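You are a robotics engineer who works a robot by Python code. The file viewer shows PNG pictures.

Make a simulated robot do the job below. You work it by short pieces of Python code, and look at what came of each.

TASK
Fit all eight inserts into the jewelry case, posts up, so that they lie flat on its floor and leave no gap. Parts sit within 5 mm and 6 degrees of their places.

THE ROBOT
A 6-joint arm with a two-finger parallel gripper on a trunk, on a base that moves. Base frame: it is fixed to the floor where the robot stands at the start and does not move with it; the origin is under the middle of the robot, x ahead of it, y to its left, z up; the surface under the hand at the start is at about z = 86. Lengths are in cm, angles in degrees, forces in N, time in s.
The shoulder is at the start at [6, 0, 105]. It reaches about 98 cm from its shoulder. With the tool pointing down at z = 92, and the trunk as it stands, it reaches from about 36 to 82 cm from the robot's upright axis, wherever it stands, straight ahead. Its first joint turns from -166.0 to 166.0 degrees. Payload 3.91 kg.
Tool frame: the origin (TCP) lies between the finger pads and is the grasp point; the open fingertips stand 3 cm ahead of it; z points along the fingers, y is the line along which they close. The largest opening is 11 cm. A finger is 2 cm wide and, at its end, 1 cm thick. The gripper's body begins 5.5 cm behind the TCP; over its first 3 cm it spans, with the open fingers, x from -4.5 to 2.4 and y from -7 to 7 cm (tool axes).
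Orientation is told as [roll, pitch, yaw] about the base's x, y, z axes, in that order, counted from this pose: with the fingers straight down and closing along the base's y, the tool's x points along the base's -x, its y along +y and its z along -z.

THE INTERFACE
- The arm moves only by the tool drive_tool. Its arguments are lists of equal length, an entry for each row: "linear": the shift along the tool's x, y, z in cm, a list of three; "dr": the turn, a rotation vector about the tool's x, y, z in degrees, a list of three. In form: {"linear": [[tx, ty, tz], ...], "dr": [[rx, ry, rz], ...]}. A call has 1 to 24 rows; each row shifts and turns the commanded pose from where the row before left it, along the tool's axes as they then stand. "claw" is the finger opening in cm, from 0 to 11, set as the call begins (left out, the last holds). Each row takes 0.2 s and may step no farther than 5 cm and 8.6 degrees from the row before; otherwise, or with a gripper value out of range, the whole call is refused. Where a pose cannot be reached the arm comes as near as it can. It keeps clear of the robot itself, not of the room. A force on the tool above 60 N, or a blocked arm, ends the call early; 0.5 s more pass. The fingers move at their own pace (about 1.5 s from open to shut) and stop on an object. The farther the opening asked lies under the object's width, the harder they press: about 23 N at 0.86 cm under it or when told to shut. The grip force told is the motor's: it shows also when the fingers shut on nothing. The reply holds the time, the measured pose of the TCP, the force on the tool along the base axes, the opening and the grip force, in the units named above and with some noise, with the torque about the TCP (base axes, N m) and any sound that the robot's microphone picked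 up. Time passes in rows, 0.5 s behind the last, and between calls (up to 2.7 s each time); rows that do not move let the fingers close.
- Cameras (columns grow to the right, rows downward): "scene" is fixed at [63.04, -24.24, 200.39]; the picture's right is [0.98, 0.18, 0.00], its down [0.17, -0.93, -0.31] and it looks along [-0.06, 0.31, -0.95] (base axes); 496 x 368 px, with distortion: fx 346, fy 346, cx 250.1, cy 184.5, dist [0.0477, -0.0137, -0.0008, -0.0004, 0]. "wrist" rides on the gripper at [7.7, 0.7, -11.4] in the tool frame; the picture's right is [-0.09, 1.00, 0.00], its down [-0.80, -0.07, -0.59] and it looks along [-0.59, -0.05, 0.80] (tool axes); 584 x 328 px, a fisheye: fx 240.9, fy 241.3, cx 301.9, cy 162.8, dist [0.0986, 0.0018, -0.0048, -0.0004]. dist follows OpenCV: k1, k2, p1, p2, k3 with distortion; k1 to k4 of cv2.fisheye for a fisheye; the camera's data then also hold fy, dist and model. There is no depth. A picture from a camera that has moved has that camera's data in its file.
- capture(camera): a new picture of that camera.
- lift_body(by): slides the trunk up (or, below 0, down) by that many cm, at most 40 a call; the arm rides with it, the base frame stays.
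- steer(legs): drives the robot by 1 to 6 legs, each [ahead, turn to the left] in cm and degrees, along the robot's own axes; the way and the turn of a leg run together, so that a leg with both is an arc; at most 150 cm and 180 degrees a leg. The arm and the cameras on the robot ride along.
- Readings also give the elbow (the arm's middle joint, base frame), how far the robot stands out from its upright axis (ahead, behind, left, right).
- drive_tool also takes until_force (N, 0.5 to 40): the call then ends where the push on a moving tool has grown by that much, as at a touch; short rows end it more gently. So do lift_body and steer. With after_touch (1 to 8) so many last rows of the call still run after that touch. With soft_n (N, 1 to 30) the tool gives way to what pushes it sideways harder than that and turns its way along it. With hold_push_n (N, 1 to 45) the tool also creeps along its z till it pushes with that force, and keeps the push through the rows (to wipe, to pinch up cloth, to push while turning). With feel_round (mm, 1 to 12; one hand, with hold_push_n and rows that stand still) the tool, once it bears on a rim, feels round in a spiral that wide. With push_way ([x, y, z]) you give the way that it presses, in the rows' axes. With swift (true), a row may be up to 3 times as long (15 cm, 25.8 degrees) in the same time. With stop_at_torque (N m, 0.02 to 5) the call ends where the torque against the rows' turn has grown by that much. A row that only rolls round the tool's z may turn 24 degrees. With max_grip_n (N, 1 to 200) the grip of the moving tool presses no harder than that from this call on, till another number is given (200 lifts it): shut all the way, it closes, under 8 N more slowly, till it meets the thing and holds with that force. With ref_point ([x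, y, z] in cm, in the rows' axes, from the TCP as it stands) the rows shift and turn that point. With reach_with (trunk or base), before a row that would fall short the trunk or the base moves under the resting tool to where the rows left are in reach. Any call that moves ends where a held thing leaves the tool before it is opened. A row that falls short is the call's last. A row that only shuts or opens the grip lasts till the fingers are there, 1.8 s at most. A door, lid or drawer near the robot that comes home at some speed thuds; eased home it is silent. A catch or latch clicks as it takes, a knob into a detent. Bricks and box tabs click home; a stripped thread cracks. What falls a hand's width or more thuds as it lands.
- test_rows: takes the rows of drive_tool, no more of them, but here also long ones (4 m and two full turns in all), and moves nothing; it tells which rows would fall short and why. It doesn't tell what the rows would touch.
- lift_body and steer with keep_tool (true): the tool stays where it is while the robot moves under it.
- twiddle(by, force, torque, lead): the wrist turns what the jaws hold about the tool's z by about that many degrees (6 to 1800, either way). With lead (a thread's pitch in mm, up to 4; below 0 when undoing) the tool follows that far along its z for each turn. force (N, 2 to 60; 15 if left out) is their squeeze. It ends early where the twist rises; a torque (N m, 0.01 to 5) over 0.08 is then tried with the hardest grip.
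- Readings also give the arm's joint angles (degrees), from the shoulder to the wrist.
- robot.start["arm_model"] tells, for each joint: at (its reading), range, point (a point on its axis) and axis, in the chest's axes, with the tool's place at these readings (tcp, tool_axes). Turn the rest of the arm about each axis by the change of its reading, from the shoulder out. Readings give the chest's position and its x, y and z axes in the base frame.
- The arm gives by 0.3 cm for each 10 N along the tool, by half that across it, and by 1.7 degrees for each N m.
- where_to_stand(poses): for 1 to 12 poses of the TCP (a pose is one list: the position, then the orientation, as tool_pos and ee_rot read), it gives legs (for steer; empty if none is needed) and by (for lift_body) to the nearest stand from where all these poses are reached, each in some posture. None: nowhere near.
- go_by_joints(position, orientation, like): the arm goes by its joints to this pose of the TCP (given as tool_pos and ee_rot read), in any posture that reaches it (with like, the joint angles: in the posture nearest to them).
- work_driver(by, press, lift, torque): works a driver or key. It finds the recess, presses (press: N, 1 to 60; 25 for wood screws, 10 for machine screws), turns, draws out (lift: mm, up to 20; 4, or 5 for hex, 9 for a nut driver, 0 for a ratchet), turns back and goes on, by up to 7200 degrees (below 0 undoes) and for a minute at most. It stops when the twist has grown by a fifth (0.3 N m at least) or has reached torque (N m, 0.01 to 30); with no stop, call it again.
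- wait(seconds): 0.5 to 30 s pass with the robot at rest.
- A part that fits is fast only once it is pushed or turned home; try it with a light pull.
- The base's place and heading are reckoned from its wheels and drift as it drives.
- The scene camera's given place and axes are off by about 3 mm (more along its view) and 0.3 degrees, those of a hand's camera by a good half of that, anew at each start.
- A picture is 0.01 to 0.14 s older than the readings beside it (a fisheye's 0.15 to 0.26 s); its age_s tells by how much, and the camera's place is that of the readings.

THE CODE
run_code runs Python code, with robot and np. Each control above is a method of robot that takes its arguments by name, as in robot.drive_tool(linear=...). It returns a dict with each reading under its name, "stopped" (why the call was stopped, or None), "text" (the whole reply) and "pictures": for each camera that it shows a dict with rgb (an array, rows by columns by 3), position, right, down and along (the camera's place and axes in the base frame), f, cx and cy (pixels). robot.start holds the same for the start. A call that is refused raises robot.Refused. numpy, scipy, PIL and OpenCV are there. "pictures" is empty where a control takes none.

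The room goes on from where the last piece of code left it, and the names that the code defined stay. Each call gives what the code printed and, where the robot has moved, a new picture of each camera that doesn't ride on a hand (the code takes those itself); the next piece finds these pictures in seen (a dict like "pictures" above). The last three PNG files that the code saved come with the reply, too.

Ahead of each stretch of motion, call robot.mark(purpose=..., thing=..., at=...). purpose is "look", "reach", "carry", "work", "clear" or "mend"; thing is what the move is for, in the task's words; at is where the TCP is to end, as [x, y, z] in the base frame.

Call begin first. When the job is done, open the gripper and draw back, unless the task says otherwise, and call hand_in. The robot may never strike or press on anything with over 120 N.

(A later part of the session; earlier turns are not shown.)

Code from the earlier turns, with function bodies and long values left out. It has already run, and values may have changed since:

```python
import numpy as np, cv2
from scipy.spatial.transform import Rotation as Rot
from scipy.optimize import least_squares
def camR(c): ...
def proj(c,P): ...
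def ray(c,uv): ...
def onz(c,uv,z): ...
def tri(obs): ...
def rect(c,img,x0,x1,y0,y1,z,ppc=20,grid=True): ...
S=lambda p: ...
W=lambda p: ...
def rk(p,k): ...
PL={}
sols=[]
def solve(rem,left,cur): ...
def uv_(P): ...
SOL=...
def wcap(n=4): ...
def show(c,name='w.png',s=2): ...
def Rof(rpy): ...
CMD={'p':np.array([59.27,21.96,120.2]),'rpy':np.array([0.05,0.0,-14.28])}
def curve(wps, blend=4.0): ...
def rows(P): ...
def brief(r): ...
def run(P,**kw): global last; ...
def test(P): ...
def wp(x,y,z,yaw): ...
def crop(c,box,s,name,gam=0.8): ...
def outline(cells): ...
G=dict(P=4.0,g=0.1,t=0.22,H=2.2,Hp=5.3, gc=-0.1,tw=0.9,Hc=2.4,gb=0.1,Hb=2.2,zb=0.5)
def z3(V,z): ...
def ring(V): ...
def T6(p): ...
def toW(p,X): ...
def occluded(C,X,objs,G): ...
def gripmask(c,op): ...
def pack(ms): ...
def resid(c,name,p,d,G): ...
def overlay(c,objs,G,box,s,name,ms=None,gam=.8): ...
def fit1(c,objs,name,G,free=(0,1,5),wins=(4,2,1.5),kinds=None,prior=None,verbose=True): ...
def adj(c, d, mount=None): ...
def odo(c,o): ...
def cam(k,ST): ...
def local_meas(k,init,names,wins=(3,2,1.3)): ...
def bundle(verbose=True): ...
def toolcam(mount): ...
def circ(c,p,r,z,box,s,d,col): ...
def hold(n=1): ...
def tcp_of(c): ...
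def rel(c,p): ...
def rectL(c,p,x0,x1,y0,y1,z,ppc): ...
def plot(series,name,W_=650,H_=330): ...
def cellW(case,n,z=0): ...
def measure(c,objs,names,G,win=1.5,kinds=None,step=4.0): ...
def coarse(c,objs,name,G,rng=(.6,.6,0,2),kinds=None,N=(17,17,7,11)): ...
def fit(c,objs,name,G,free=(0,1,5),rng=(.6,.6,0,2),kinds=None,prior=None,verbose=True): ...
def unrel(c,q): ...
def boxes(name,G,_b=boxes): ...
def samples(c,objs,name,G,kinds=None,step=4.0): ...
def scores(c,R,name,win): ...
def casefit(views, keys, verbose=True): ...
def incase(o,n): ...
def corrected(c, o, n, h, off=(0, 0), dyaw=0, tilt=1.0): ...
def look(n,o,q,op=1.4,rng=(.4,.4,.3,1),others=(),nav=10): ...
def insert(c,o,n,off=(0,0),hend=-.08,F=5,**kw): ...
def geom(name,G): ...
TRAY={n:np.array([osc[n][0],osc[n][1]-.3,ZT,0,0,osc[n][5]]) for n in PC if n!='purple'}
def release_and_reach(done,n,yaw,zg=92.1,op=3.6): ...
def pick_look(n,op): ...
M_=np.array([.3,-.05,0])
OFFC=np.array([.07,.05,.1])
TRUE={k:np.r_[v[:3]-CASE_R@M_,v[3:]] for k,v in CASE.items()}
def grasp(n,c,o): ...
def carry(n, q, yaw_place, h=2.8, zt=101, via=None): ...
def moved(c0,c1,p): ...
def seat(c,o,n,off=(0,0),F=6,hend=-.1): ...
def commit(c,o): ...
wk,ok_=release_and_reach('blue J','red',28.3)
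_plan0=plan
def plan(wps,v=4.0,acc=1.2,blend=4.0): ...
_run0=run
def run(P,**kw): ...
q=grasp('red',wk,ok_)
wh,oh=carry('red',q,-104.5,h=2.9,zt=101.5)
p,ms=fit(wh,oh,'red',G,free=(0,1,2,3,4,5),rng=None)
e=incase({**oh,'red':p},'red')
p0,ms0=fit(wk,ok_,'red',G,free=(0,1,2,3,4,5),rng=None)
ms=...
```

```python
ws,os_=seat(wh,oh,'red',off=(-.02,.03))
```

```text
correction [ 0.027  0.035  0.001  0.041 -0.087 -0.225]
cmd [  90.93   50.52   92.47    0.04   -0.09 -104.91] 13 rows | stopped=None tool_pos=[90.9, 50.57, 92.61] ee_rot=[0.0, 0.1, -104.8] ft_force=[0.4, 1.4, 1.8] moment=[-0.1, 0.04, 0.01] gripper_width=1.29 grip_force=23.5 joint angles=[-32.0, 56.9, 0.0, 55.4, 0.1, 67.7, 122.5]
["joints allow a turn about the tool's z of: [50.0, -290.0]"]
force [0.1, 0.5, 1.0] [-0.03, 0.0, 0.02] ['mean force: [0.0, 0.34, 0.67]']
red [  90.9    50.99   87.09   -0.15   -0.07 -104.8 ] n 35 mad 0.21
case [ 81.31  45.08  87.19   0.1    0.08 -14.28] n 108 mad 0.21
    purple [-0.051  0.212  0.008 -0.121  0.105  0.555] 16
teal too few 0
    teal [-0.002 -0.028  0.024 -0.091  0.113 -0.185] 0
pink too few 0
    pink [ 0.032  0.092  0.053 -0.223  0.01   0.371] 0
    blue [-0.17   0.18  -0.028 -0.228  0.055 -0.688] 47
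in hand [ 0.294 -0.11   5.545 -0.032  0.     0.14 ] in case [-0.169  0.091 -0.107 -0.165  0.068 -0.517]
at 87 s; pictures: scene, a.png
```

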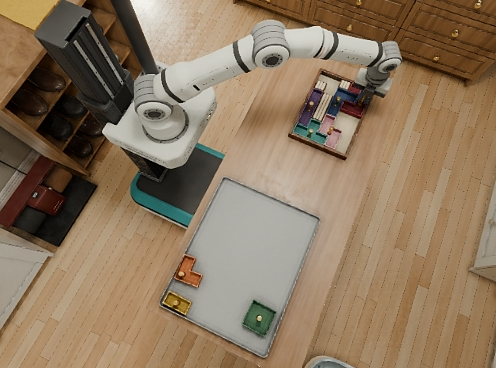

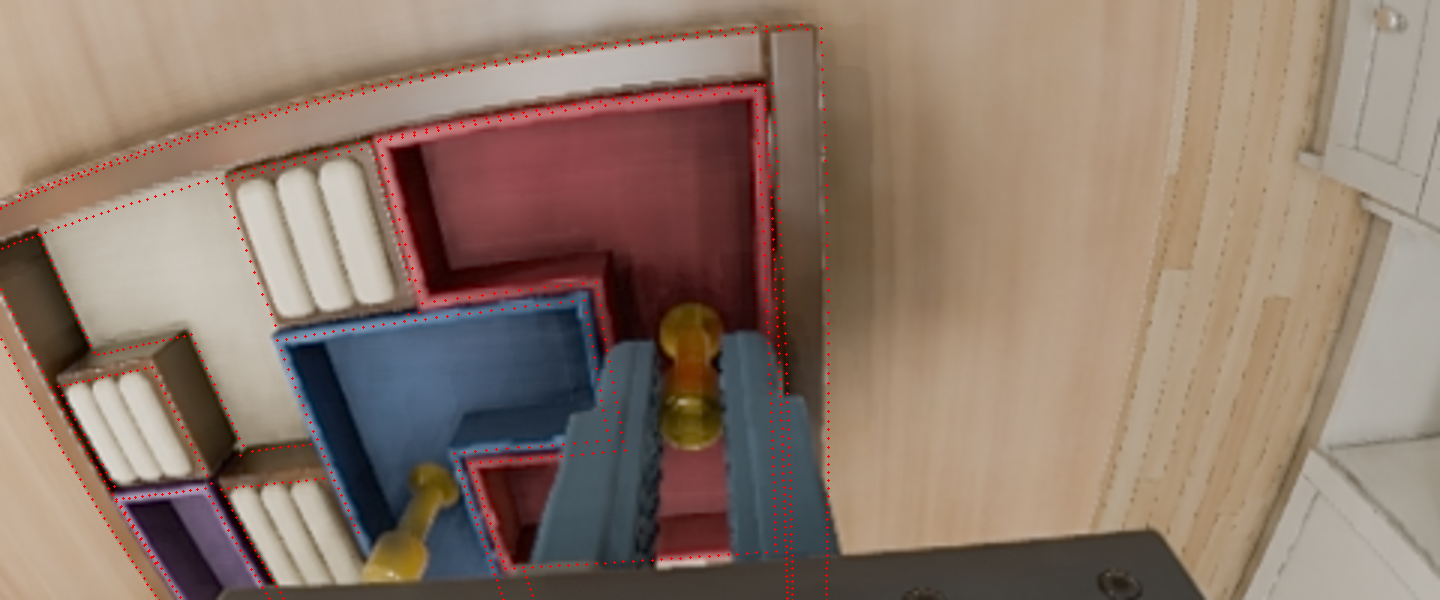

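```python
def nominal(case,n,off=(0,0),k=None):
    k=SOL[n][0] if k is None else k;p=cellW(case,n,0)+T6(case)[0]@[off[0],off[1],0]
    return np.r_[p,Rot.from_matrix(T6(case)[0]@Rot.from_euler('z',90*k,degrees=True).as_matrix()).as_euler('xyz',degrees=True)]
TRUE['red']=nominal(TRUE['case'],'red',(-.05,.04))
p,_=fit(wk,{**ok_,'orange':TRAY['orange']+np.r_[tcp_of(wk)[1]@M_,0,0,0]},'orange',G,rng=(.5,.5,0,1.5));print(p[:3]-tcp_of(wk)[1]@M_,TRAY['orange'])
TRAY['orange'][:2]=(TRAY['orange'][:2]+(p[:3]-tcp_of(wk)[1]@M_-OFFC)[:2])/2
wk,ok_=release_and_reach('red U','orange',-189.7)
```

```text
orange [ 41.51 -21.2   86.7    0.     0.    -9.94] n 66 mad 0.33
[ 41.754 -21.016  86.7  ] [ 41.42  -21.063  86.7     0.      0.     -9.596]
cmd [  90.93   50.52   92.47    0.04   -0.09 -104.91] 1 rows | stopped=None tool_pos=[91.01, 50.55, 92.64] ee_rot=[0.0, 0.0, -104.8] ft_force=[-0.7, -0.7, 0.0] moment=[-0.01, 0.0, 0.01] gripper_width=3.59 grip_force=0.1 joint angles=[-32.0, 57.0, 0.0, 55.2, 0.0, 67.8, 122.6]
['mean force: [0.45, 0.2, 0.35]', "joints allow a turn about the tool's z of: [50.0, -290.0]"]
cmd [  41.55  -21.06   92.1     0.      0.   -189.7 ] 24 rows | stopped=None tool_pos=[41.67, -21.18, 92.04] ee_rot=[-0.1, 0.1, 170.3] ft_force=[-0.6, -0.2, 0.1] moment=[0.01, 0.0, 0.0] gripper_width=3.59 grip_force=0.1 joint angles=[55.3, 33.1, 0.0, 102.8, 0.3, 44.2, 119.9]
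["joints allow a turn about the tool's z of: [50.0, -290.0]"]
orange [ 42.13 -20.89  86.55   0.     0.    -9.57] n 64 mad 0.11
rel [   0.279   -0.272    5.423   -0.153    0.109 -179.802] tcp [ 41.797 -21.128  91.967]
at 93 s; pictures: scene, a.png
```

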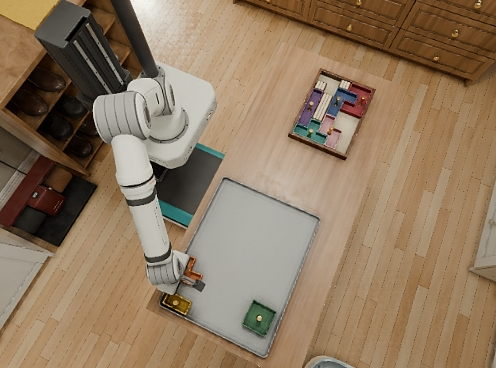

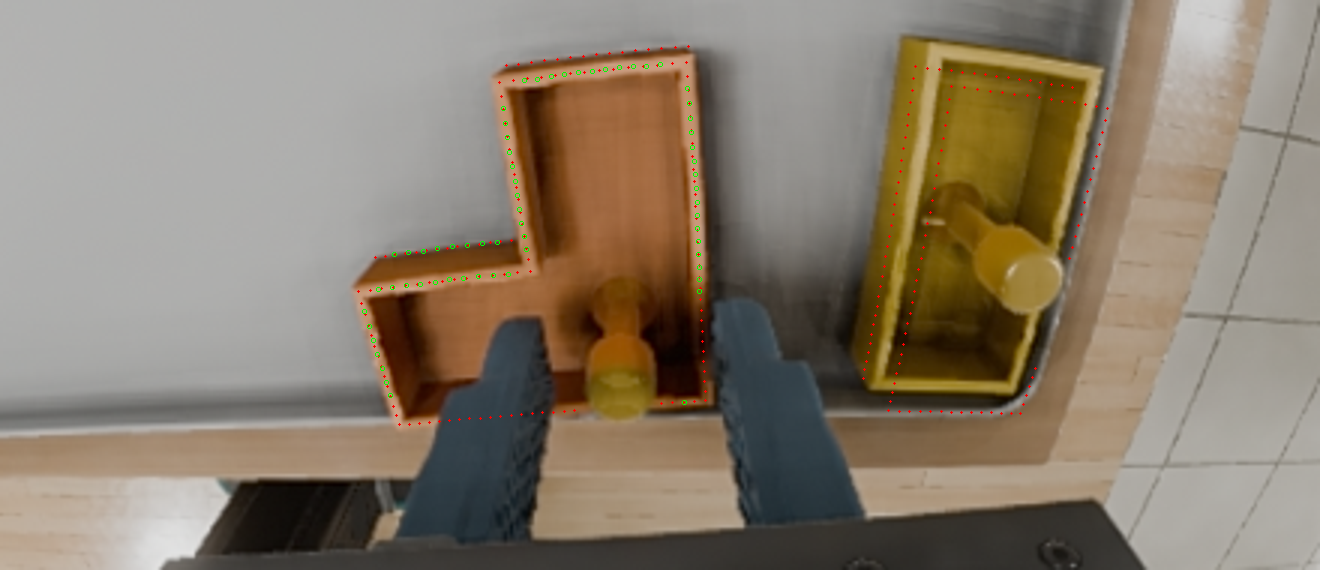

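```python
R_=tcp_of(wk)[1]
p,_=fit(wk,{**ok_,'yellow':TRAY['yellow']+np.r_[R_@M_+[.2,.2,-.15],0,0,0]},'yellow',G,rng=(.6,.6,0,2));print(p[:3]-R_@M_,TRAY['yellow'])
TRAY['yellow'][[0,1,5]]=np.r_[(p[:3]-R_@M_)[:2]-[.2,-.05],p[5]]
q=grasp('orange',wk,ok_);assert 1<last['gripper_width']<1.7
del TRAY['orange']
wh,oh=carry('orange',q,-14.5,h=2.9,zt=101.5)
```

```text
yellow [ 42.68 -29.25  86.55   0.     0.   -15.1 ] n 77 mad 0.11
[ 42.378 -29.25   86.55 ] [ 41.95  -29.462  86.7     0.      0.    -14.988]
cmd [  41.57  -20.84   92.1     0.      0.   -189.7 ] 6 rows | stopped=None tool_pos=[41.65, -21.04, 92.14] ee_rot=[-0.1, 0.1, 170.4] ft_force=[-1.0, 0.7, -0.2] moment=[-0.01, 0.0, 0.02] gripper_width=1.28 grip_force=23.0 joint angles=[55.3, 32.7, 0.0, 103.3, 0.2, 44.1, 120.0]
['mean force: [-0.13, 0.22, -0.12]', "joints allow a turn about the tool's z of: [50.0, -290.0]"]
swift
cmd [ 80.3   57.38  95.41   0.     0.   -14.82] 24 rows | stopped=None tool_pos=[80.25, 57.33, 95.63] ee_rot=[0.0, 0.1, -14.4] ft_force=[1.2, 0.2, -0.7] moment=[-0.01, -0.02, 0.03] gripper_width=1.28 grip_force=23.4 joint angles=[-40.7, 43.2, 0.0, 77.1, 0.1, 59.7, 40.9]
["joints allow a turn about the tool's z of: [130.0, -210.0]"]
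orange [ 79.95  57.48  90.16  -0.13  -0.   165.52] n 67 mad 0.09
case [ 80.93  44.9   87.48   0.1    0.08 -14.26] n 110 mad 0.14
purple [72.63 45.17 87.5   0.19  0.02 75.85] n 68 mad 0.18
    purple [-0.105  0.216  0.008 -0.119  0.105  0.109]
teal [ 74.07  34.67  87.49   0.01   0.19 -14.07] n 50 mad 0.29
    teal [-0.123  0.4    0.023 -0.092  0.113  0.187]
pink [80.75 37.03 87.52  0.09  0.12 75.56] n 29 mad 0.15
    pink [-0.236  0.324  0.052 -0.222  0.012 -0.178]
blue [ 81.67  48.77  87.46  -0.13   0.13 -14.68] n 21 mad 0.08
    blue [-0.235 -0.071 -0.027 -0.229  0.055 -0.426]
red too few 3
    red [-0.245  0.197 -0.001  0.    -0.    -0.16 ]
in hand [   0.376   -0.047    5.497   -0.153    0.109 -179.951] in case [-0.05  -0.045  2.653  0.03  -0.08  -0.225] tcp [80.336 57.431 95.656]
at 100 s; pictures: scene, a.png
```

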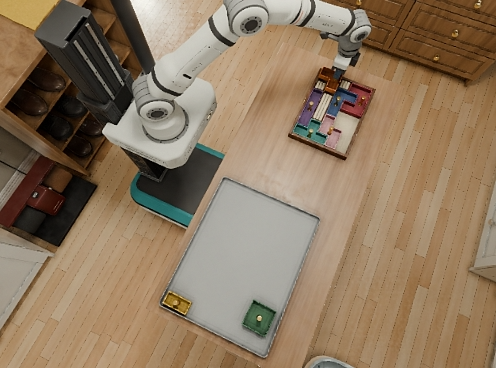

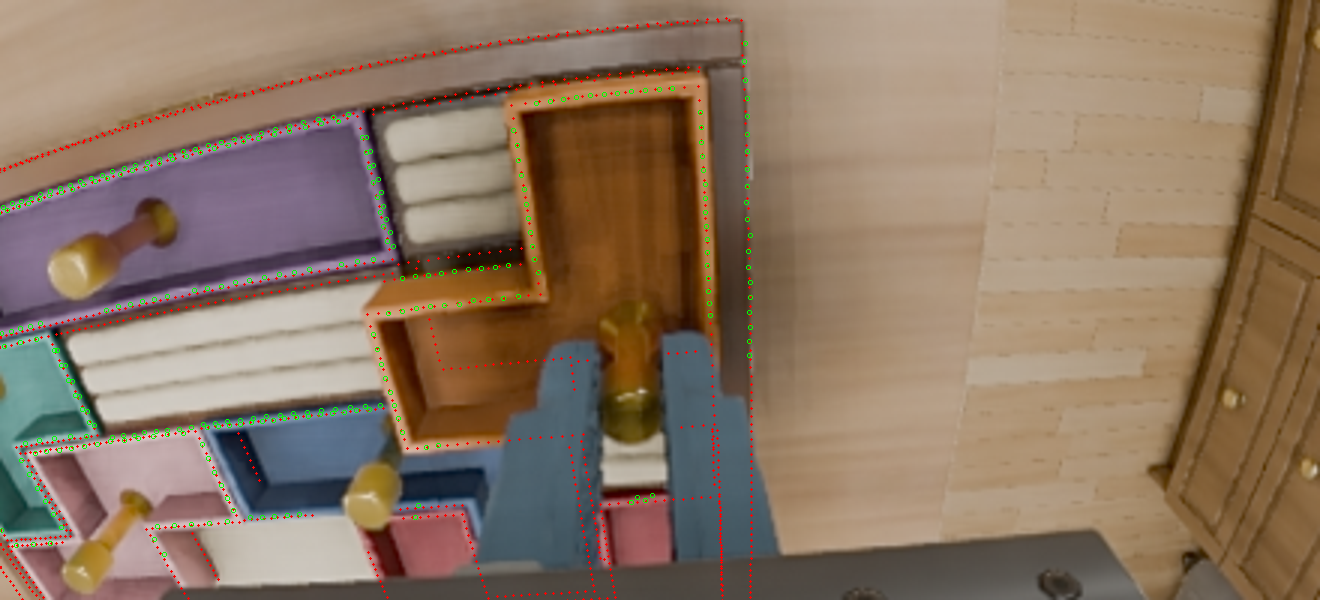

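```python
OFFS={'purple':(-.01,.04),'teal':(0,-.04),'pink':(.04,.06),'blue':(-.06,.07),'red':(-.05,.04)}
KS={'purple':1,'teal':0,'pink':1,'blue':0,'red':3,'orange':2,'green':0,'yellow':1}
def build(case,held,dv=None):
    o={'case':np.array(case,float)};o.update(held)
    for n in OFFS:
        d=np.zeros(3) if dv is None else dv[n]
        o[n]=nominal(o['case'],n,np.array(OFFS[n])+d[:2],KS[n]);o[n][5]+=d[2]
    return o
def fit_assembly(c,case,held,wins=(3,2,1.3,1.2),zsd=.15):
    case=np.array(case,float);names=list(OFFS);dv={n:np.zeros(3) for n in names};z0=case[2]
    for it,win in enumerate(wins):
        o=build(case,held,dv)
        ms=measure(c,o,names,G,win,kinds=['bar'])+measure(c,o,['case'],G,min(win,2),kinds=['floor','rimin','rimout','blk','foot']);D=pack(ms)
        def un(x):
            cs=case.copy();cs[[0,1,2,5]]=x[:4];return cs,{n:x[4+3*i:7+3*i] for i,n in enumerate(names)}
        def f(x):
            cs,d=un(x);o=build(cs,held,d);R=[]
            for n in D:
                r=resid(c,n,o[n],D[n],G)/.3;R.append(np.sign(r)*np.sqrt(2*np.log1p(r*r/2))*.5)
            return np.concatenate(R+[x[4:]/np.tile([.04,.04,.25],len(names))*(3 if it<2 else 1),[(x[2]-z0)/zsd]])
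        s=least_squares(f,np.r_[case[[0,1,2,5]],np.concatenate([dv[n] for n in names])]);case,dv=un(s.x)
    o=build(case,held,dv);sd=np.sqrt(np.diag(np.linalg.pinv(s.jac.T@s.jac)))
    print('case',case,'sd',sd[:4])
    for n in names: print('  ',n,incase(o,n)[[0,1,5]],len(D[n]['k']) if n in D else 0,round(float(np.median(np.abs(resid(c,n,o[n],D[n],G)))),2) if n in D else '')
    for n in held: print('held',n,incase(o,n))
    return o,ms
c0=TRUE['case'].copy();c0[:3]+=tcp_of(wh)[1]@M_;print(c0)
oh2,ms=fit_assembly(wh,c0,{'orange':oh['orange']})
overlay(wh,oh2,G,(70,0,370,200),5,'a.png',ms,gam=.6)
```

```text
[ 80.906  44.843  87.165   0.1     0.08  -14.621]
case [ 80.951  44.924  87.172   0.1     0.08  -14.325] sd [0.008 0.013 0.013 0.064]
   purple [-0.094  0.064  0.155] 77 0.18
   teal [-0.052 -0.053 -0.071] 53 0.21
   pink [-0.015  0.044  0.15 ] 38 0.18
   blue [-0.103  0.079 -0.069] 27 0.12
   red [-0.051  0.04   0.022] 4 0.1
held orange [-0.082 -0.077  2.961  0.03  -0.08  -0.159]
at 100 s; pictures: a.png
```

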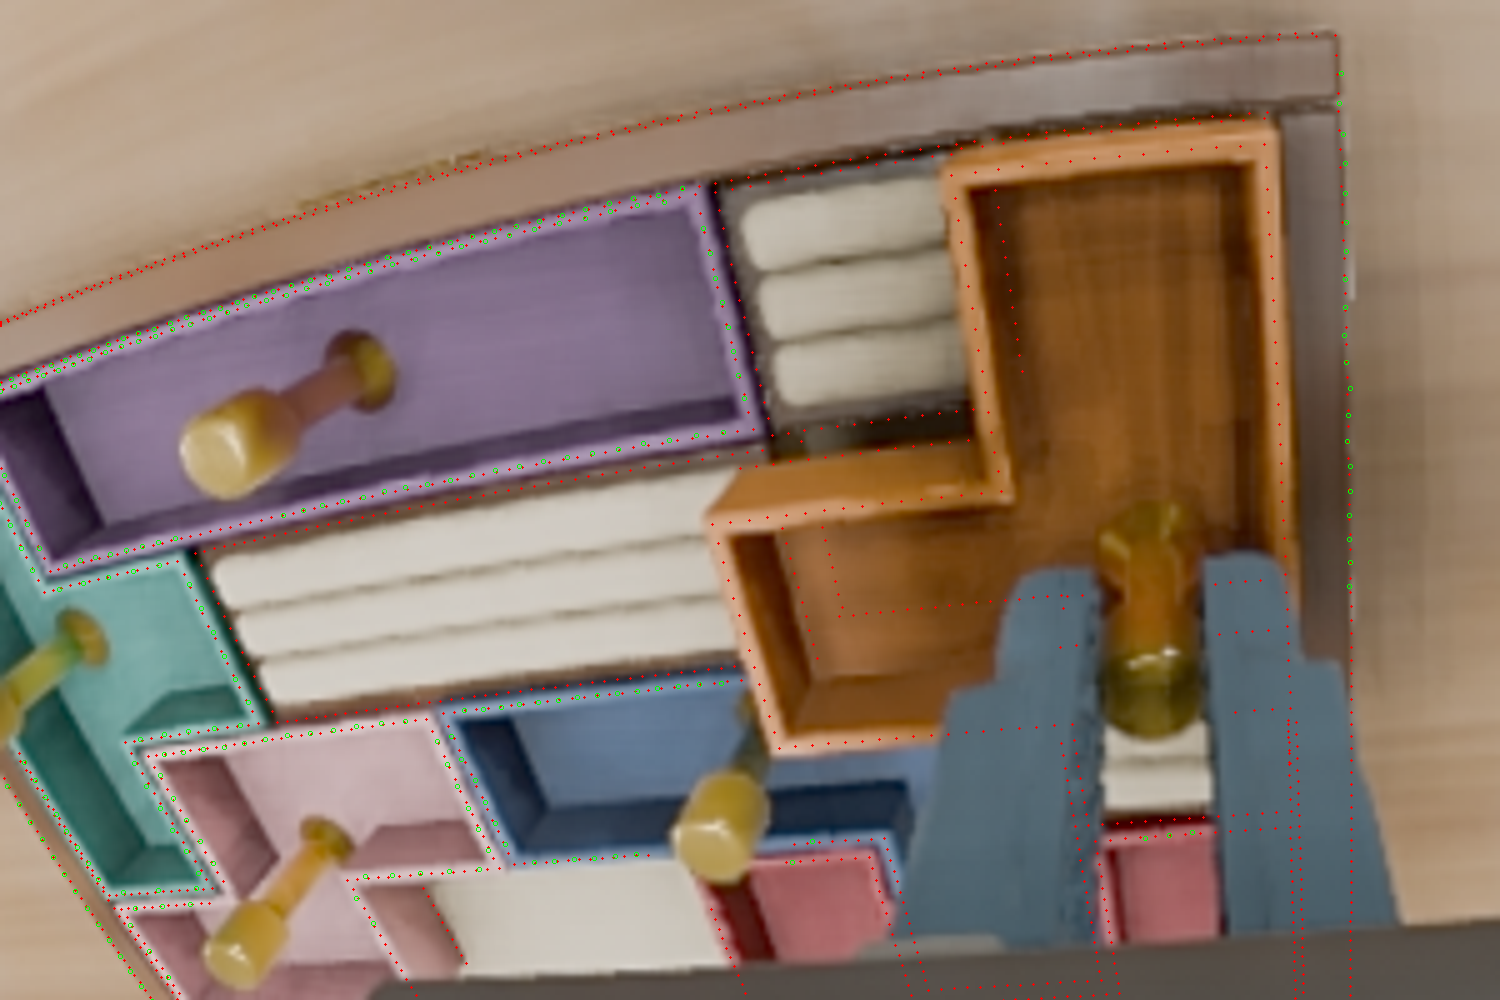

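```python
def seat(c,o,n,off=(0,0),F=6,hend=-.1):
    q=rel(c,o[n]);r=insert(c,o,n,off=off,hend=hend,F=F)
    if r['stopped']: CMD['p'][2]=max(CMD['p'][2],r['tool_pos'][2]-.1)
    r=robot.wait(seconds=.5);print('force',r['ft_force'],r['moment'],[l for l in r['text'].split('\n') if 'mean' in l or 'sound' in l])
    c2=wcap(10);c2['mask']=gripmask(c2,1.4);o2={k:v.copy() for k,v in o.items()};o2[n]=unrel(c2,q)
    o2[n],ms=fit(c2,o2,n,G,free=(0,1,2,5),rng=(.15,.15,.15,1),kinds=['bar'],prior=(.1,.1,.05,1))
    o2,ms=fit_assembly(c2,o['case'],{n:o2[n]});print('in hand',rel(c2,o2[n]))
    overlay(c2,o2,G,(70,0,550,200),3,'a.png',None,gam=.65);return c2,o2
ws,os_=seat(wh,oh2,'orange',off=(-.05,-.04))
```

```text
correction [ 0.044  0.03  -0.    -0.015  0.039  0.159]
cmd [ 80.34  57.41  92.35  -0.02   0.04 -14.66] 14 rows | stopped=None tool_pos=[80.35, 57.33, 92.67] ee_rot=[0.0, 0.1, -14.5] ft_force=[0.1, -0.4, 5.5] moment=[-0.01, 0.04, 0.02] gripper_width=1.28 grip_force=22.5 joint angles=[-40.7, 45.4, 0.0, 78.1, 0.1, 56.6, 40.9]
["joints allow a turn about the tool's z of: [130.0, -210.0]"]
force [-0.1, 0.1, 4.9] [-0.01, 0.1, 0.01] ['mean force: [-0.28, -0.28, 4.56]']
orange [ 79.99  57.39  87.18  -0.04  -0.08 165.36] n 58 mad 0.11
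case [ 80.986  44.825  87.253   0.1     0.08  -14.356] sd [0.006 0.01  0.011 0.041]
   purple [-0.096  0.074  0.138] 81 0.2
   teal [-0.055 -0.053 -0.011] 56 0.18
   pink [-0.019  0.052  0.118] 30 0.11
   blue [-0.118  0.071 -0.082] 28 0.2
   red [-0.05  0.04  0.  ] 0 
held orange [-0.08  -0.071 -0.097 -0.058 -0.001 -0.286]
in hand [  0.357  -0.062   5.516  -0.153   0.109 179.964]
at 104 s; pictures: scene, a.png
```

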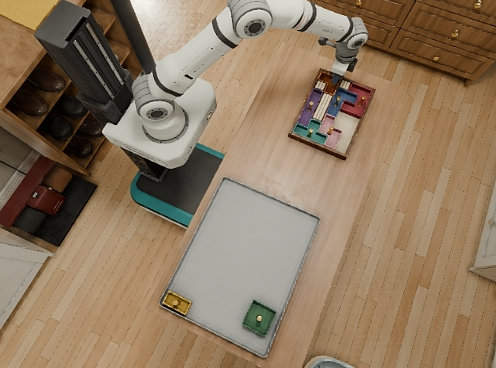

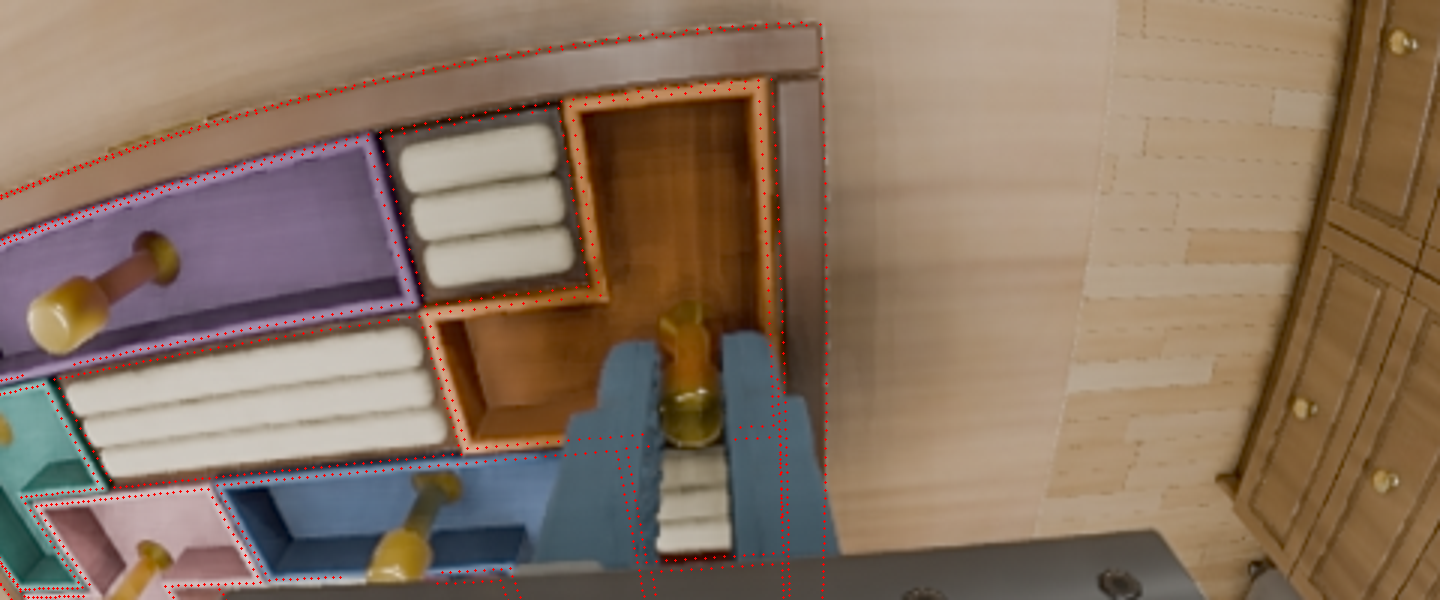

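```python
OFFS['orange']=(-.05,-.06);OFFS['blue']=(-.08,.07);OFFS['purple']=(-.04,.05);OFFS['teal']=(-.02,-.04);OFFS['pink']=(.02,.06)
TRUE['case'][:3]=(TRUE['case'][:3]+os_['case'][:3]-tcp_of(ws)[1]@M_)/2;TRUE['case'][5]=-14.45
def carry(n,q,yaw_place,h=2.9,zt=101):
    case=TRUE['case'];e=(yaw_place+q[5]-case[5]+45)%90-45;yaw=yaw_place-e
    k=int(round((yaw+q[5]-case[5])/90))%4;ok=[kk for kk,_ in PL[n][sols[0][n]]];assert k in ok,(k,ok)
    R=Rof([0,0,yaw]);t=cellW(case,n,h)-R@(q[:3]-M_)-np.array([0,.03,.1])
    robot.mark(purpose='carry',thing=n+' insert',at=[float(t[0]),float(t[1]),float(t[2]-h)])
    x,y=CMD['p'][:2]
    P=plan([wp(x,y,zt,CMD['rpy'][2]),wp(t[0],t[1],zt,yaw),wp(*t,yaw)],blend=[3.5,3.2],v=4.3,acc=1.0)
    tt=test(P[np.unique(np.r_[np.arange(0,len(P),2),len(P)-1])]);assert 'every row' in tt,tt
    run(P);robot.wait(seconds=.5)
    c0=case.copy();c0[:3]+=R@M_
    c=wcap(10);c['mask']=gripmask(c,1.4);o=build(c0,{n:unrel(c,q)})
    o[n],ms=fit(c,o,n,G,free=(0,1,2,5),rng=(.4,.4,.3,2.5));print('in hand',rel(c,o[n]))
    o,m2=fit_assembly(c,c0,{n:o[n]})
    overlay(c,o,G,(90,0,530,200),3,'a.png',ms+m2,gam=.65);return c,o
TRAY['green'][:2]+=[-.1,.15]
wk,ok_=release_and_reach('orange L','green',-15.9)
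```

```text
cmd [ 80.34  57.41  92.35  -0.02   0.04 -14.66] 1 rows | stopped=None tool_pos=[80.37, 57.34, 92.64] ee_rot=[0.0, 0.1, -14.5] ft_force=[0.1, -0.9, 0.8] moment=[0.0, 0.0, -0.02] gripper_width=3.56 grip_force=0.1 joint angles=[-40.7, 45.4, 0.0, 78.2, 0.1, 56.5, 40.9]
['mean force: [-0.33, 0.2, 0.21]', "joints allow a turn about the tool's z of: [130.0, -210.0]"]
cmd [ 67.3  -29.06  92.1    0.     0.   -15.9 ] 24 rows | stopped=None tool_pos=[67.33, -29.21, 91.96] ee_rot=[0.2, -0.1, -15.9] ft_force=[0.4, 0.1, -0.4] moment=[0.02, -0.02, 0.0] gripper_width=3.56 grip_force=0.0 joint angles=[38.4, 61.1, 0.0, 48.1, 0.1, 70.8, -36.8]
["joints allow a turn about the tool's z of: [210.0, -130.0]"]
green [ 67.34 -28.81  86.67   0.     0.   -16.33] n 83 mad 0.11
rel [ 0.196  0.233  5.381 -0.064  0.095 -0.31 ] tcp [ 67.449 -29.091  92.052]
at 111 s; pictures: scene, a.png
```

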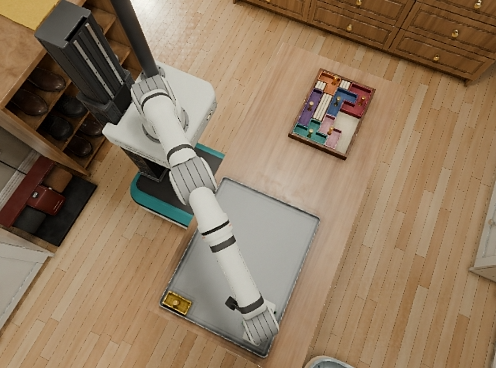

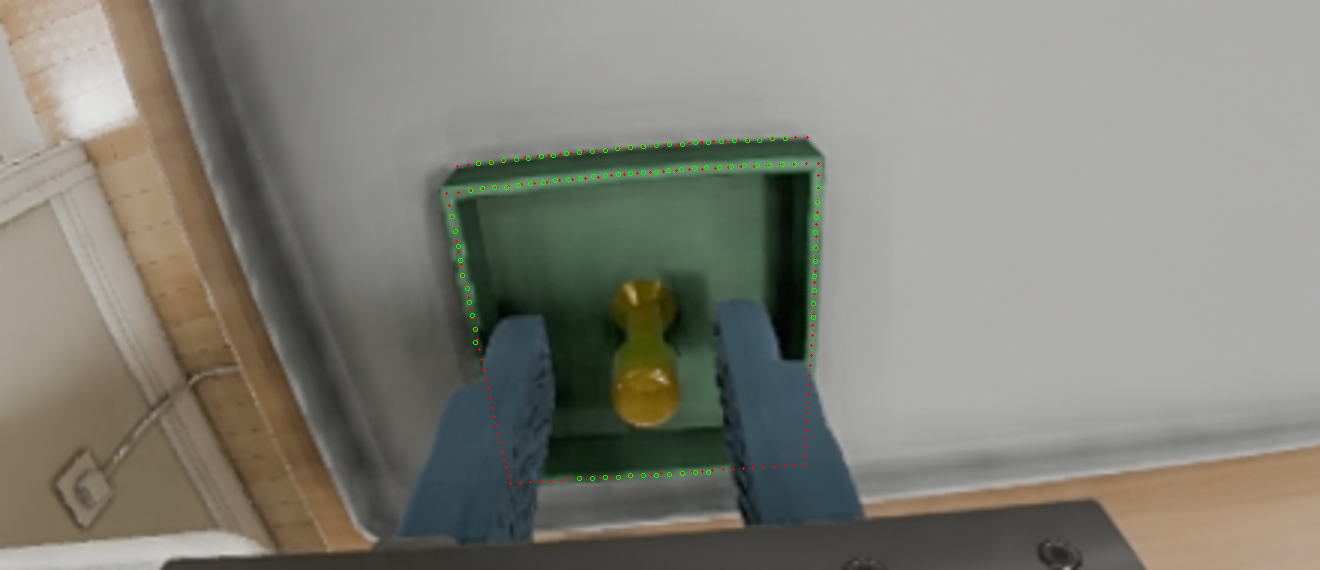

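```python
q=grasp('green',wk,ok_);assert 1<last['gripper_width']<1.7
del TRAY['green']
wh,oh=carry('green',q,-14.4)
```

```text
cmd [ 67.47 -28.82  92.1    0.     0.   -15.9 ] 6 rows | stopped=None tool_pos=[67.6, -28.97, 92.05] ee_rot=[0.1, -0.1, -15.9] ft_force=[0.7, 0.0, 0.3] moment=[-0.02, 0.03, 0.01] gripper_width=1.31 grip_force=23.5 joint angles=[38.2, 60.8, 0.0, 48.5, 0.1, 70.6, -36.5]
['mean force: [0.19, -0.09, 0.28]', "joints allow a turn about the tool's z of: [200.0, -130.0]"]
cmd [ 86.56  41.34  95.38   0.     0.   -14.14] 24 rows | stopped=None tool_pos=[86.74, 41.19, 95.34] ee_rot=[0.0, 0.2, -14.0] ft_force=[0.9, 1.4, 0.2] moment=[0.0, 0.01, -0.01] gripper_width=1.31 grip_force=22.9 joint angles=[-25.2, 44.6, 0.0, 74.8, 0.2, 60.7, 24.9]
["joints allow a turn about the tool's z of: [140.0, -190.0]"]
green [ 86.38  41.21  90.03  -0.09   0.32 -14.48] n 79 mad 0.12
in hand [ 0.308 -0.06   5.391 -0.064  0.095 -0.305]
case [ 80.938  44.774  87.119   0.1     0.08  -14.485] sd [0.011 0.008 0.008 0.046]
   purple [-0.04  0.05  0.  ] 0 
   teal [-0.014 -0.046 -0.127] 36 0.11
   pink [0.042 0.059 0.16 ] 66 0.1
   blue [-0.036  0.098 -0.103] 67 0.11
   red [ 0.006  0.04  -0.183] 77 0.2
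   orange [-0.05 -0.06  0.  ] 0 
held green [ 0.152 -0.084  2.924 -0.192  0.24   0.006]
at 118 s; pictures: scene, a.png
```

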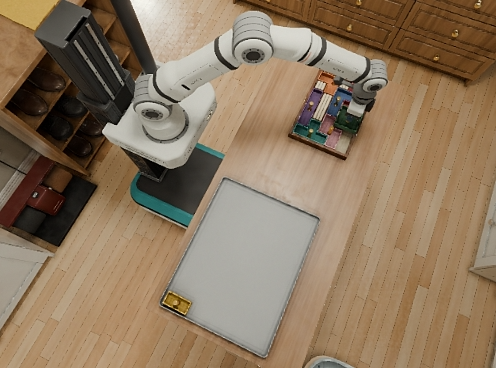

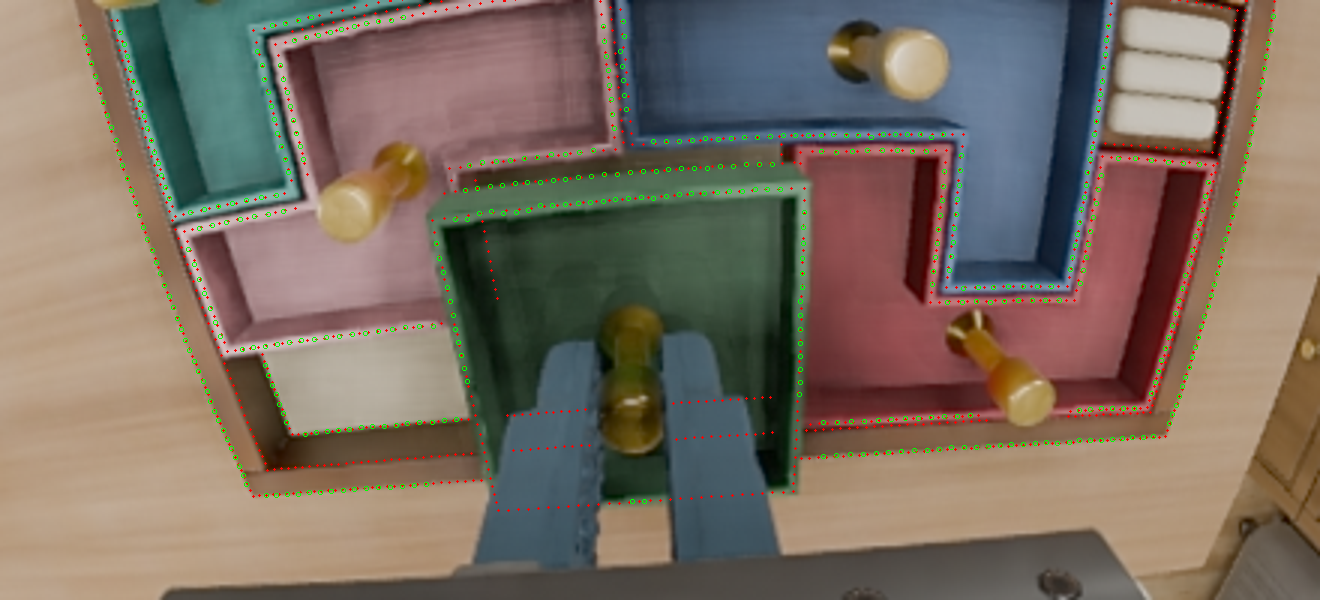

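```python
OFFS.update(pink=(.04,.06),blue=(-.04,.09),red=(0,.04))
ws,os_=seat(wh,oh,'green',off=(.015,.05))
```

```text
correction [-0.112  0.158  0.001  0.095 -0.121 -0.007]
cmd [ 86.45  41.49  92.35   0.1   -0.12 -14.15] 13 rows | stopped=None tool_pos=[86.6, 41.39, 92.52] ee_rot=[0.1, -0.2, -14.1] ft_force=[-0.2, 0.5, 1.2] moment=[-0.05, 0.08, 0.0] gripper_width=1.31 grip_force=23.2 joint angles=[-25.4, 46.2, 0.0, 76.6, 0.1, 56.9, 25.1]
["joints allow a turn about the tool's z of: [140.0, -190.0]"]
force [0.7, 0.1, 1.3] [-0.07, 0.0, -0.02] ['mean force: [0.22, 0.07, 1.85]']
green [ 86.28  41.48  87.2    0.07  -0.03 -14.01] n 54 mad 0.12
case [ 80.914  44.911  87.102   0.1     0.08  -14.386] sd [0.01  0.007 0.006 0.045]
   purple [-0.04  0.05 -0.  ] 0 
   teal [ 0.004 -0.05  -0.145] 39 0.08
   pink [0.057 0.047 0.07 ] 71 0.19
   blue [-0.024  0.097 -0.102] 73 0.11
   red [ 0.018  0.029 -0.201] 84 0.2
   orange [-0.05 -0.06  0.  ] 0 
held green [ 0.052  0.009  0.112 -0.027 -0.112  0.374]
in hand [ 0.306 -0.072  5.332 -0.063  0.095  0.016]
at 121 s; pictures: scene, a.png
```

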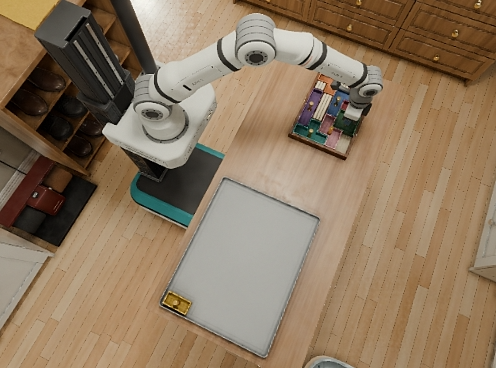

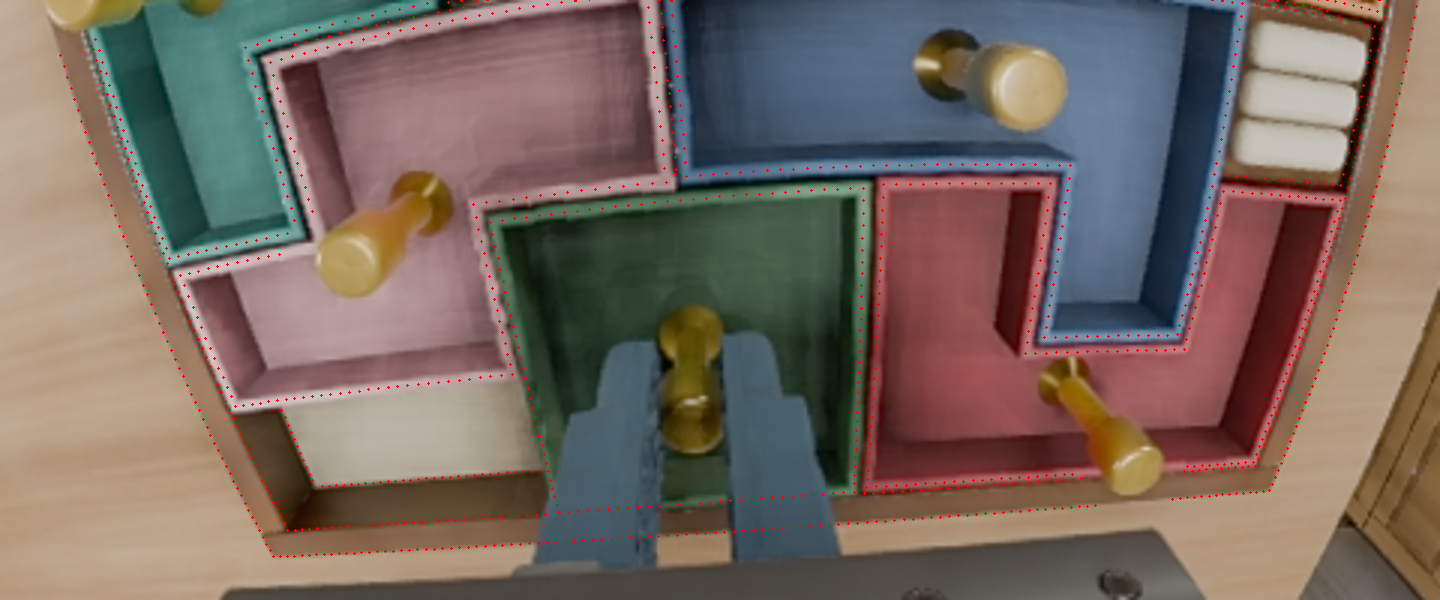

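```python
OFFS.update(green=(.04,.02),pink=(.05,.05))
TRUE['case']=np.r_[(os_['case'][:3]+oh['case'][:3])/2-tcp_of(ws)[1]@M_,.1,.08,-14.43]
print(TRAY['yellow'])
TRAY['yellow'][:2]=[42.08,-29.2]
wk,ok_=release_and_reach('green square','yellow',-105.1)
```

```text
[ 42.178 -29.2    86.7     0.      0.    -15.099]
cmd [ 86.45  41.49  92.35   0.1   -0.12 -14.15] 1 rows | stopped=None tool_pos=[86.49, 41.37, 92.36] ee_rot=[0.1, -0.1, -14.0] ft_force=[0.1, 0.4, -0.6] moment=[-0.03, -0.01, 0.02] gripper_width=3.56 grip_force=0.1 joint angles=[-25.4, 46.4, 0.0, 76.6, 0.1, 56.9, 25.1]
['mean force: [0.45, 0.23, 0.98]', "joints allow a turn about the tool's z of: [140.0, -190.0]"]
cmd [  42.08  -29.2    92.1     0.      0.   -105.1 ] 24 rows | stopped=None tool_pos=[42.16, -29.55, 92.13] ee_rot=[-0.1, 0.0, -105.1] ft_force=[0.5, 0.9, 0.4] moment=[0.01, 0.0, -0.01] gripper_width=3.56 grip_force=0.0 joint angles=[57.5, 42.3, 0.0, 85.1, 0.0, 52.6, 33.3]
["joints allow a turn about the tool's z of: [140.0, -200.0]"]
yellow [ 42.24 -28.99  86.54   0.     0.   -15.26] n 61 mad 0.1
rel [ 0.51   0.013  5.426 -0.003 -0.053 89.944] tcp [ 42.095 -29.483  91.97 ]
at 128 s; pictures: scene, a.png
```

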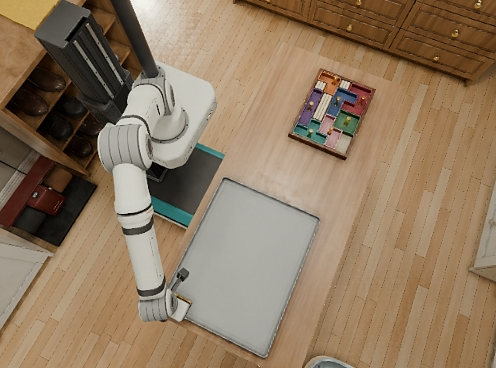

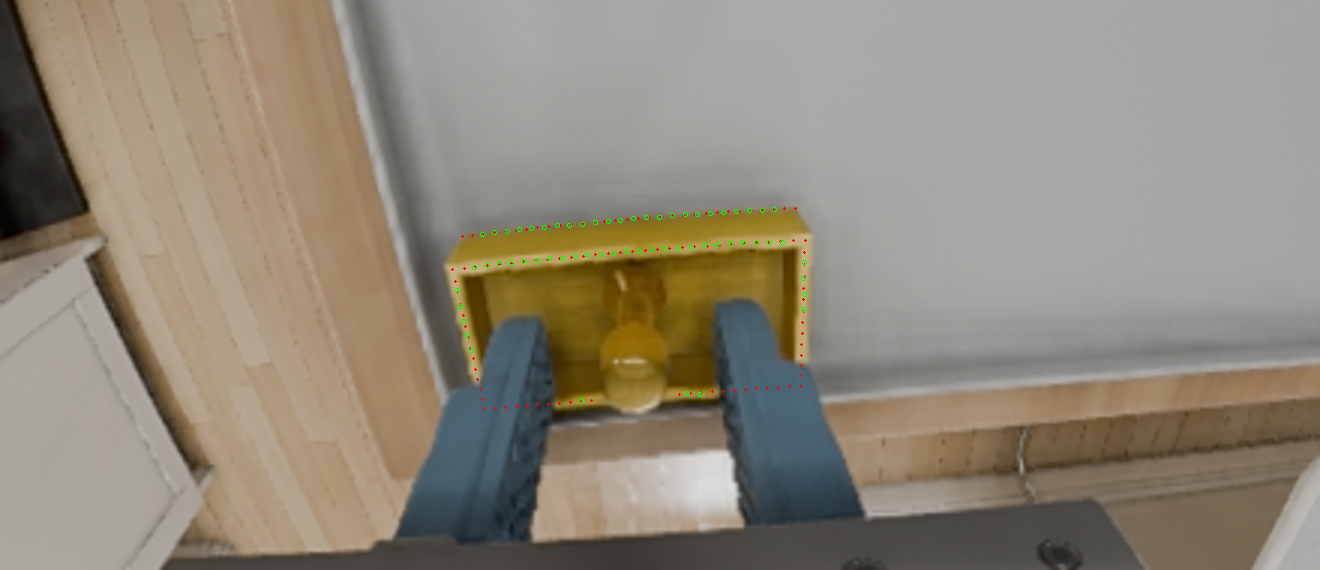

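```python
q=grasp('yellow',wk,ok_);assert 1<last['gripper_width']<1.7
del TRAY['yellow']
wh,oh=carry('yellow',q,-14.4)
```

```text
cmd [  42.2   -29.01   92.1     0.      0.   -105.1 ] 6 rows | stopped=None tool_pos=[42.29, -29.29, 92.16] ee_rot=[-0.1, 0.0, -105.1] ft_force=[-0.1, 0.2, -0.4] moment=[0.05, 0.04, 0.02] gripper_width=1.29 grip_force=23.7 joint angles=[57.4, 42.1, 0.0, 85.5, 0.0, 52.3, 33.4]
['mean force: [0.16, 0.08, 0.0]', "joints allow a turn about the tool's z of: [140.0, -200.0]"]
cmd [ 86.49  33.1   95.31   0.     0.   -14.37] 24 rows | stopped=None tool_pos=[86.51, 33.07, 95.38] ee_rot=[0.1, 0.3, -14.6] ft_force=[-0.7, 0.3, -0.5] moment=[-0.04, -0.01, -0.01] gripper_width=1.29 grip_force=22.7 joint angles=[-18.0, 43.0, 0.0, 77.9, 0.2, 59.2, 18.3]
["joints allow a turn about the tool's z of: [150.0, -190.0]"]
yellow [86.4  33.13 89.96  0.24 -0.15 75.24] n 61 mad 0.1
in hand [ 0.281 -0.044  5.385 -0.003 -0.053 89.918]
case [ 80.986  44.892  87.107   0.1     0.08  -14.432] sd [0.01  0.011 0.011 0.064]
   purple [-0.04  0.05  0.  ] 0 
   teal [-0.019 -0.069 -0.118] 15 0.07
   pink [0.037 0.02  0.06 ] 65 0.11
   blue [-0.018  0.103 -0.023] 50 0.11
   red [ 0.007  0.054 -0.235] 85 0.12
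   orange [-0.05 -0.06  0.  ] 0 
   green [0.064 0.003 0.12 ] 69 0.1
held yellow [ 0.17  -0.041  2.885  0.055  0.155 -0.327]
at 135 s; pictures: scene, a.png
```

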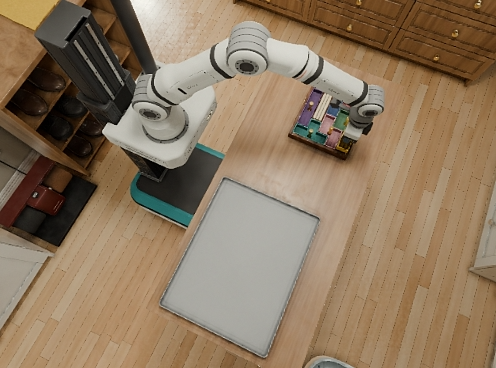

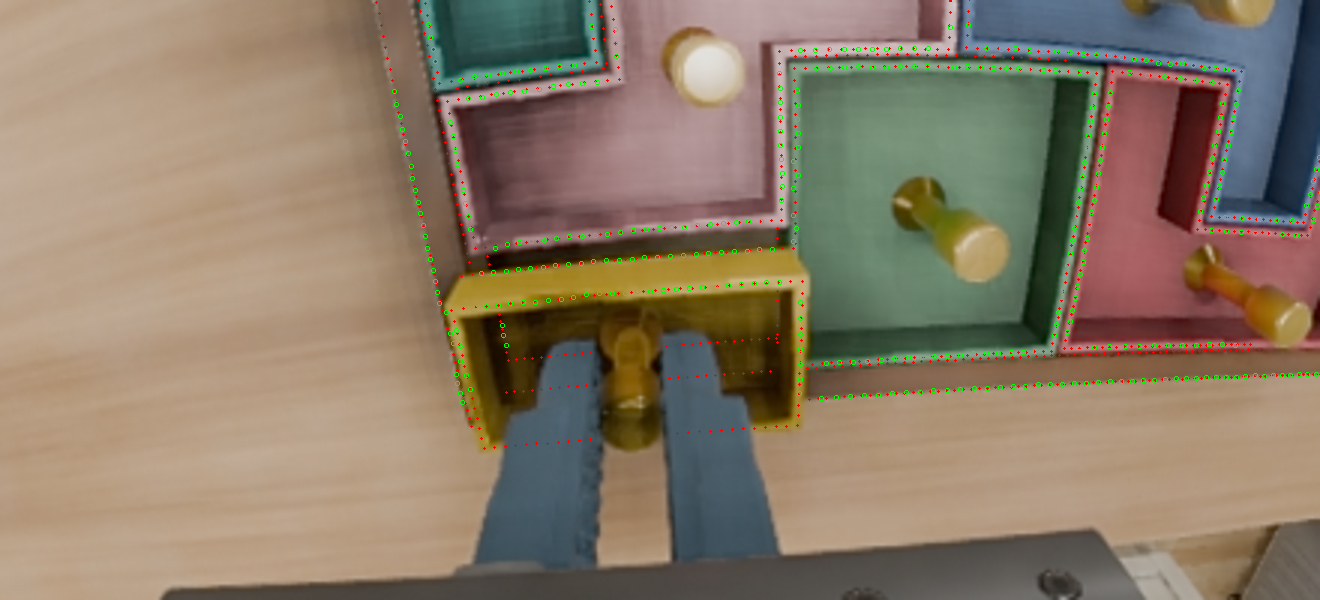

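```python
ws,os_=seat(wh,oh,'yellow',off=(.015,.005),hend=-.12)
```

```text
correction [-0.145  0.089  0.001 -0.027 -0.078  0.327]
cmd [ 86.34  33.19  92.3   -0.03  -0.08 -14.05] 14 rows | stopped=stopped in row 14: the force on the tool changed by as much as was asked; the commanded pose now lies on the row's line, as far along as the tool got tool_pos=[86.43, 33.14, 92.45] ee_rot=[0.0, 0.0, -14.0] ft_force=[0.0, -0.1, 1.6] moment=[-0.01, 0.0, -0.02] gripper_width=1.29 grip_force=22.8 joint angles=[-18.1, 44.7, 0.0, 79.6, 0.0, 55.7, 18.0]
["joints allow a turn about the tool's z of: [150.0, -190.0]", "stopped in row 14: the force on the tool changed by as much as was asked; the commanded pose now lies on the row's line, as far along as the tool got"]
force [0.2, -0.3, 1.5] [-0.03, 0.0, -0.02] ['mean force: [0.15, 0.15, 1.05]']
yellow [86.16 33.16 87.14 -0.01 -0.11 75.91] n 37 mad 0.1
case [ 80.853  44.925  87.115   0.1     0.08  -14.384] sd [0.01  0.01  0.01  0.059]
   purple [-0.04  0.05  0.  ] 0 
   teal [-0.008 -0.063 -0.058] 19 0.1
   pink [0.047 0.023 0.138] 54 0.1
   blue [-0.024  0.108 -0.081] 51 0.13
   red [ 0.01   0.059 -0.117] 81 0.12
   orange [-0.05 -0.06  0.  ] 0 
   green [0.065 0.011 0.14 ] 90 0.11
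held yellow [ 0.063 -0.077  0.052  0.014 -0.088  0.294]
in hand [ 0.228 -0.05   5.421 -0.003 -0.053 90.   ]
at 139 s; pictures: scene, a.png
```

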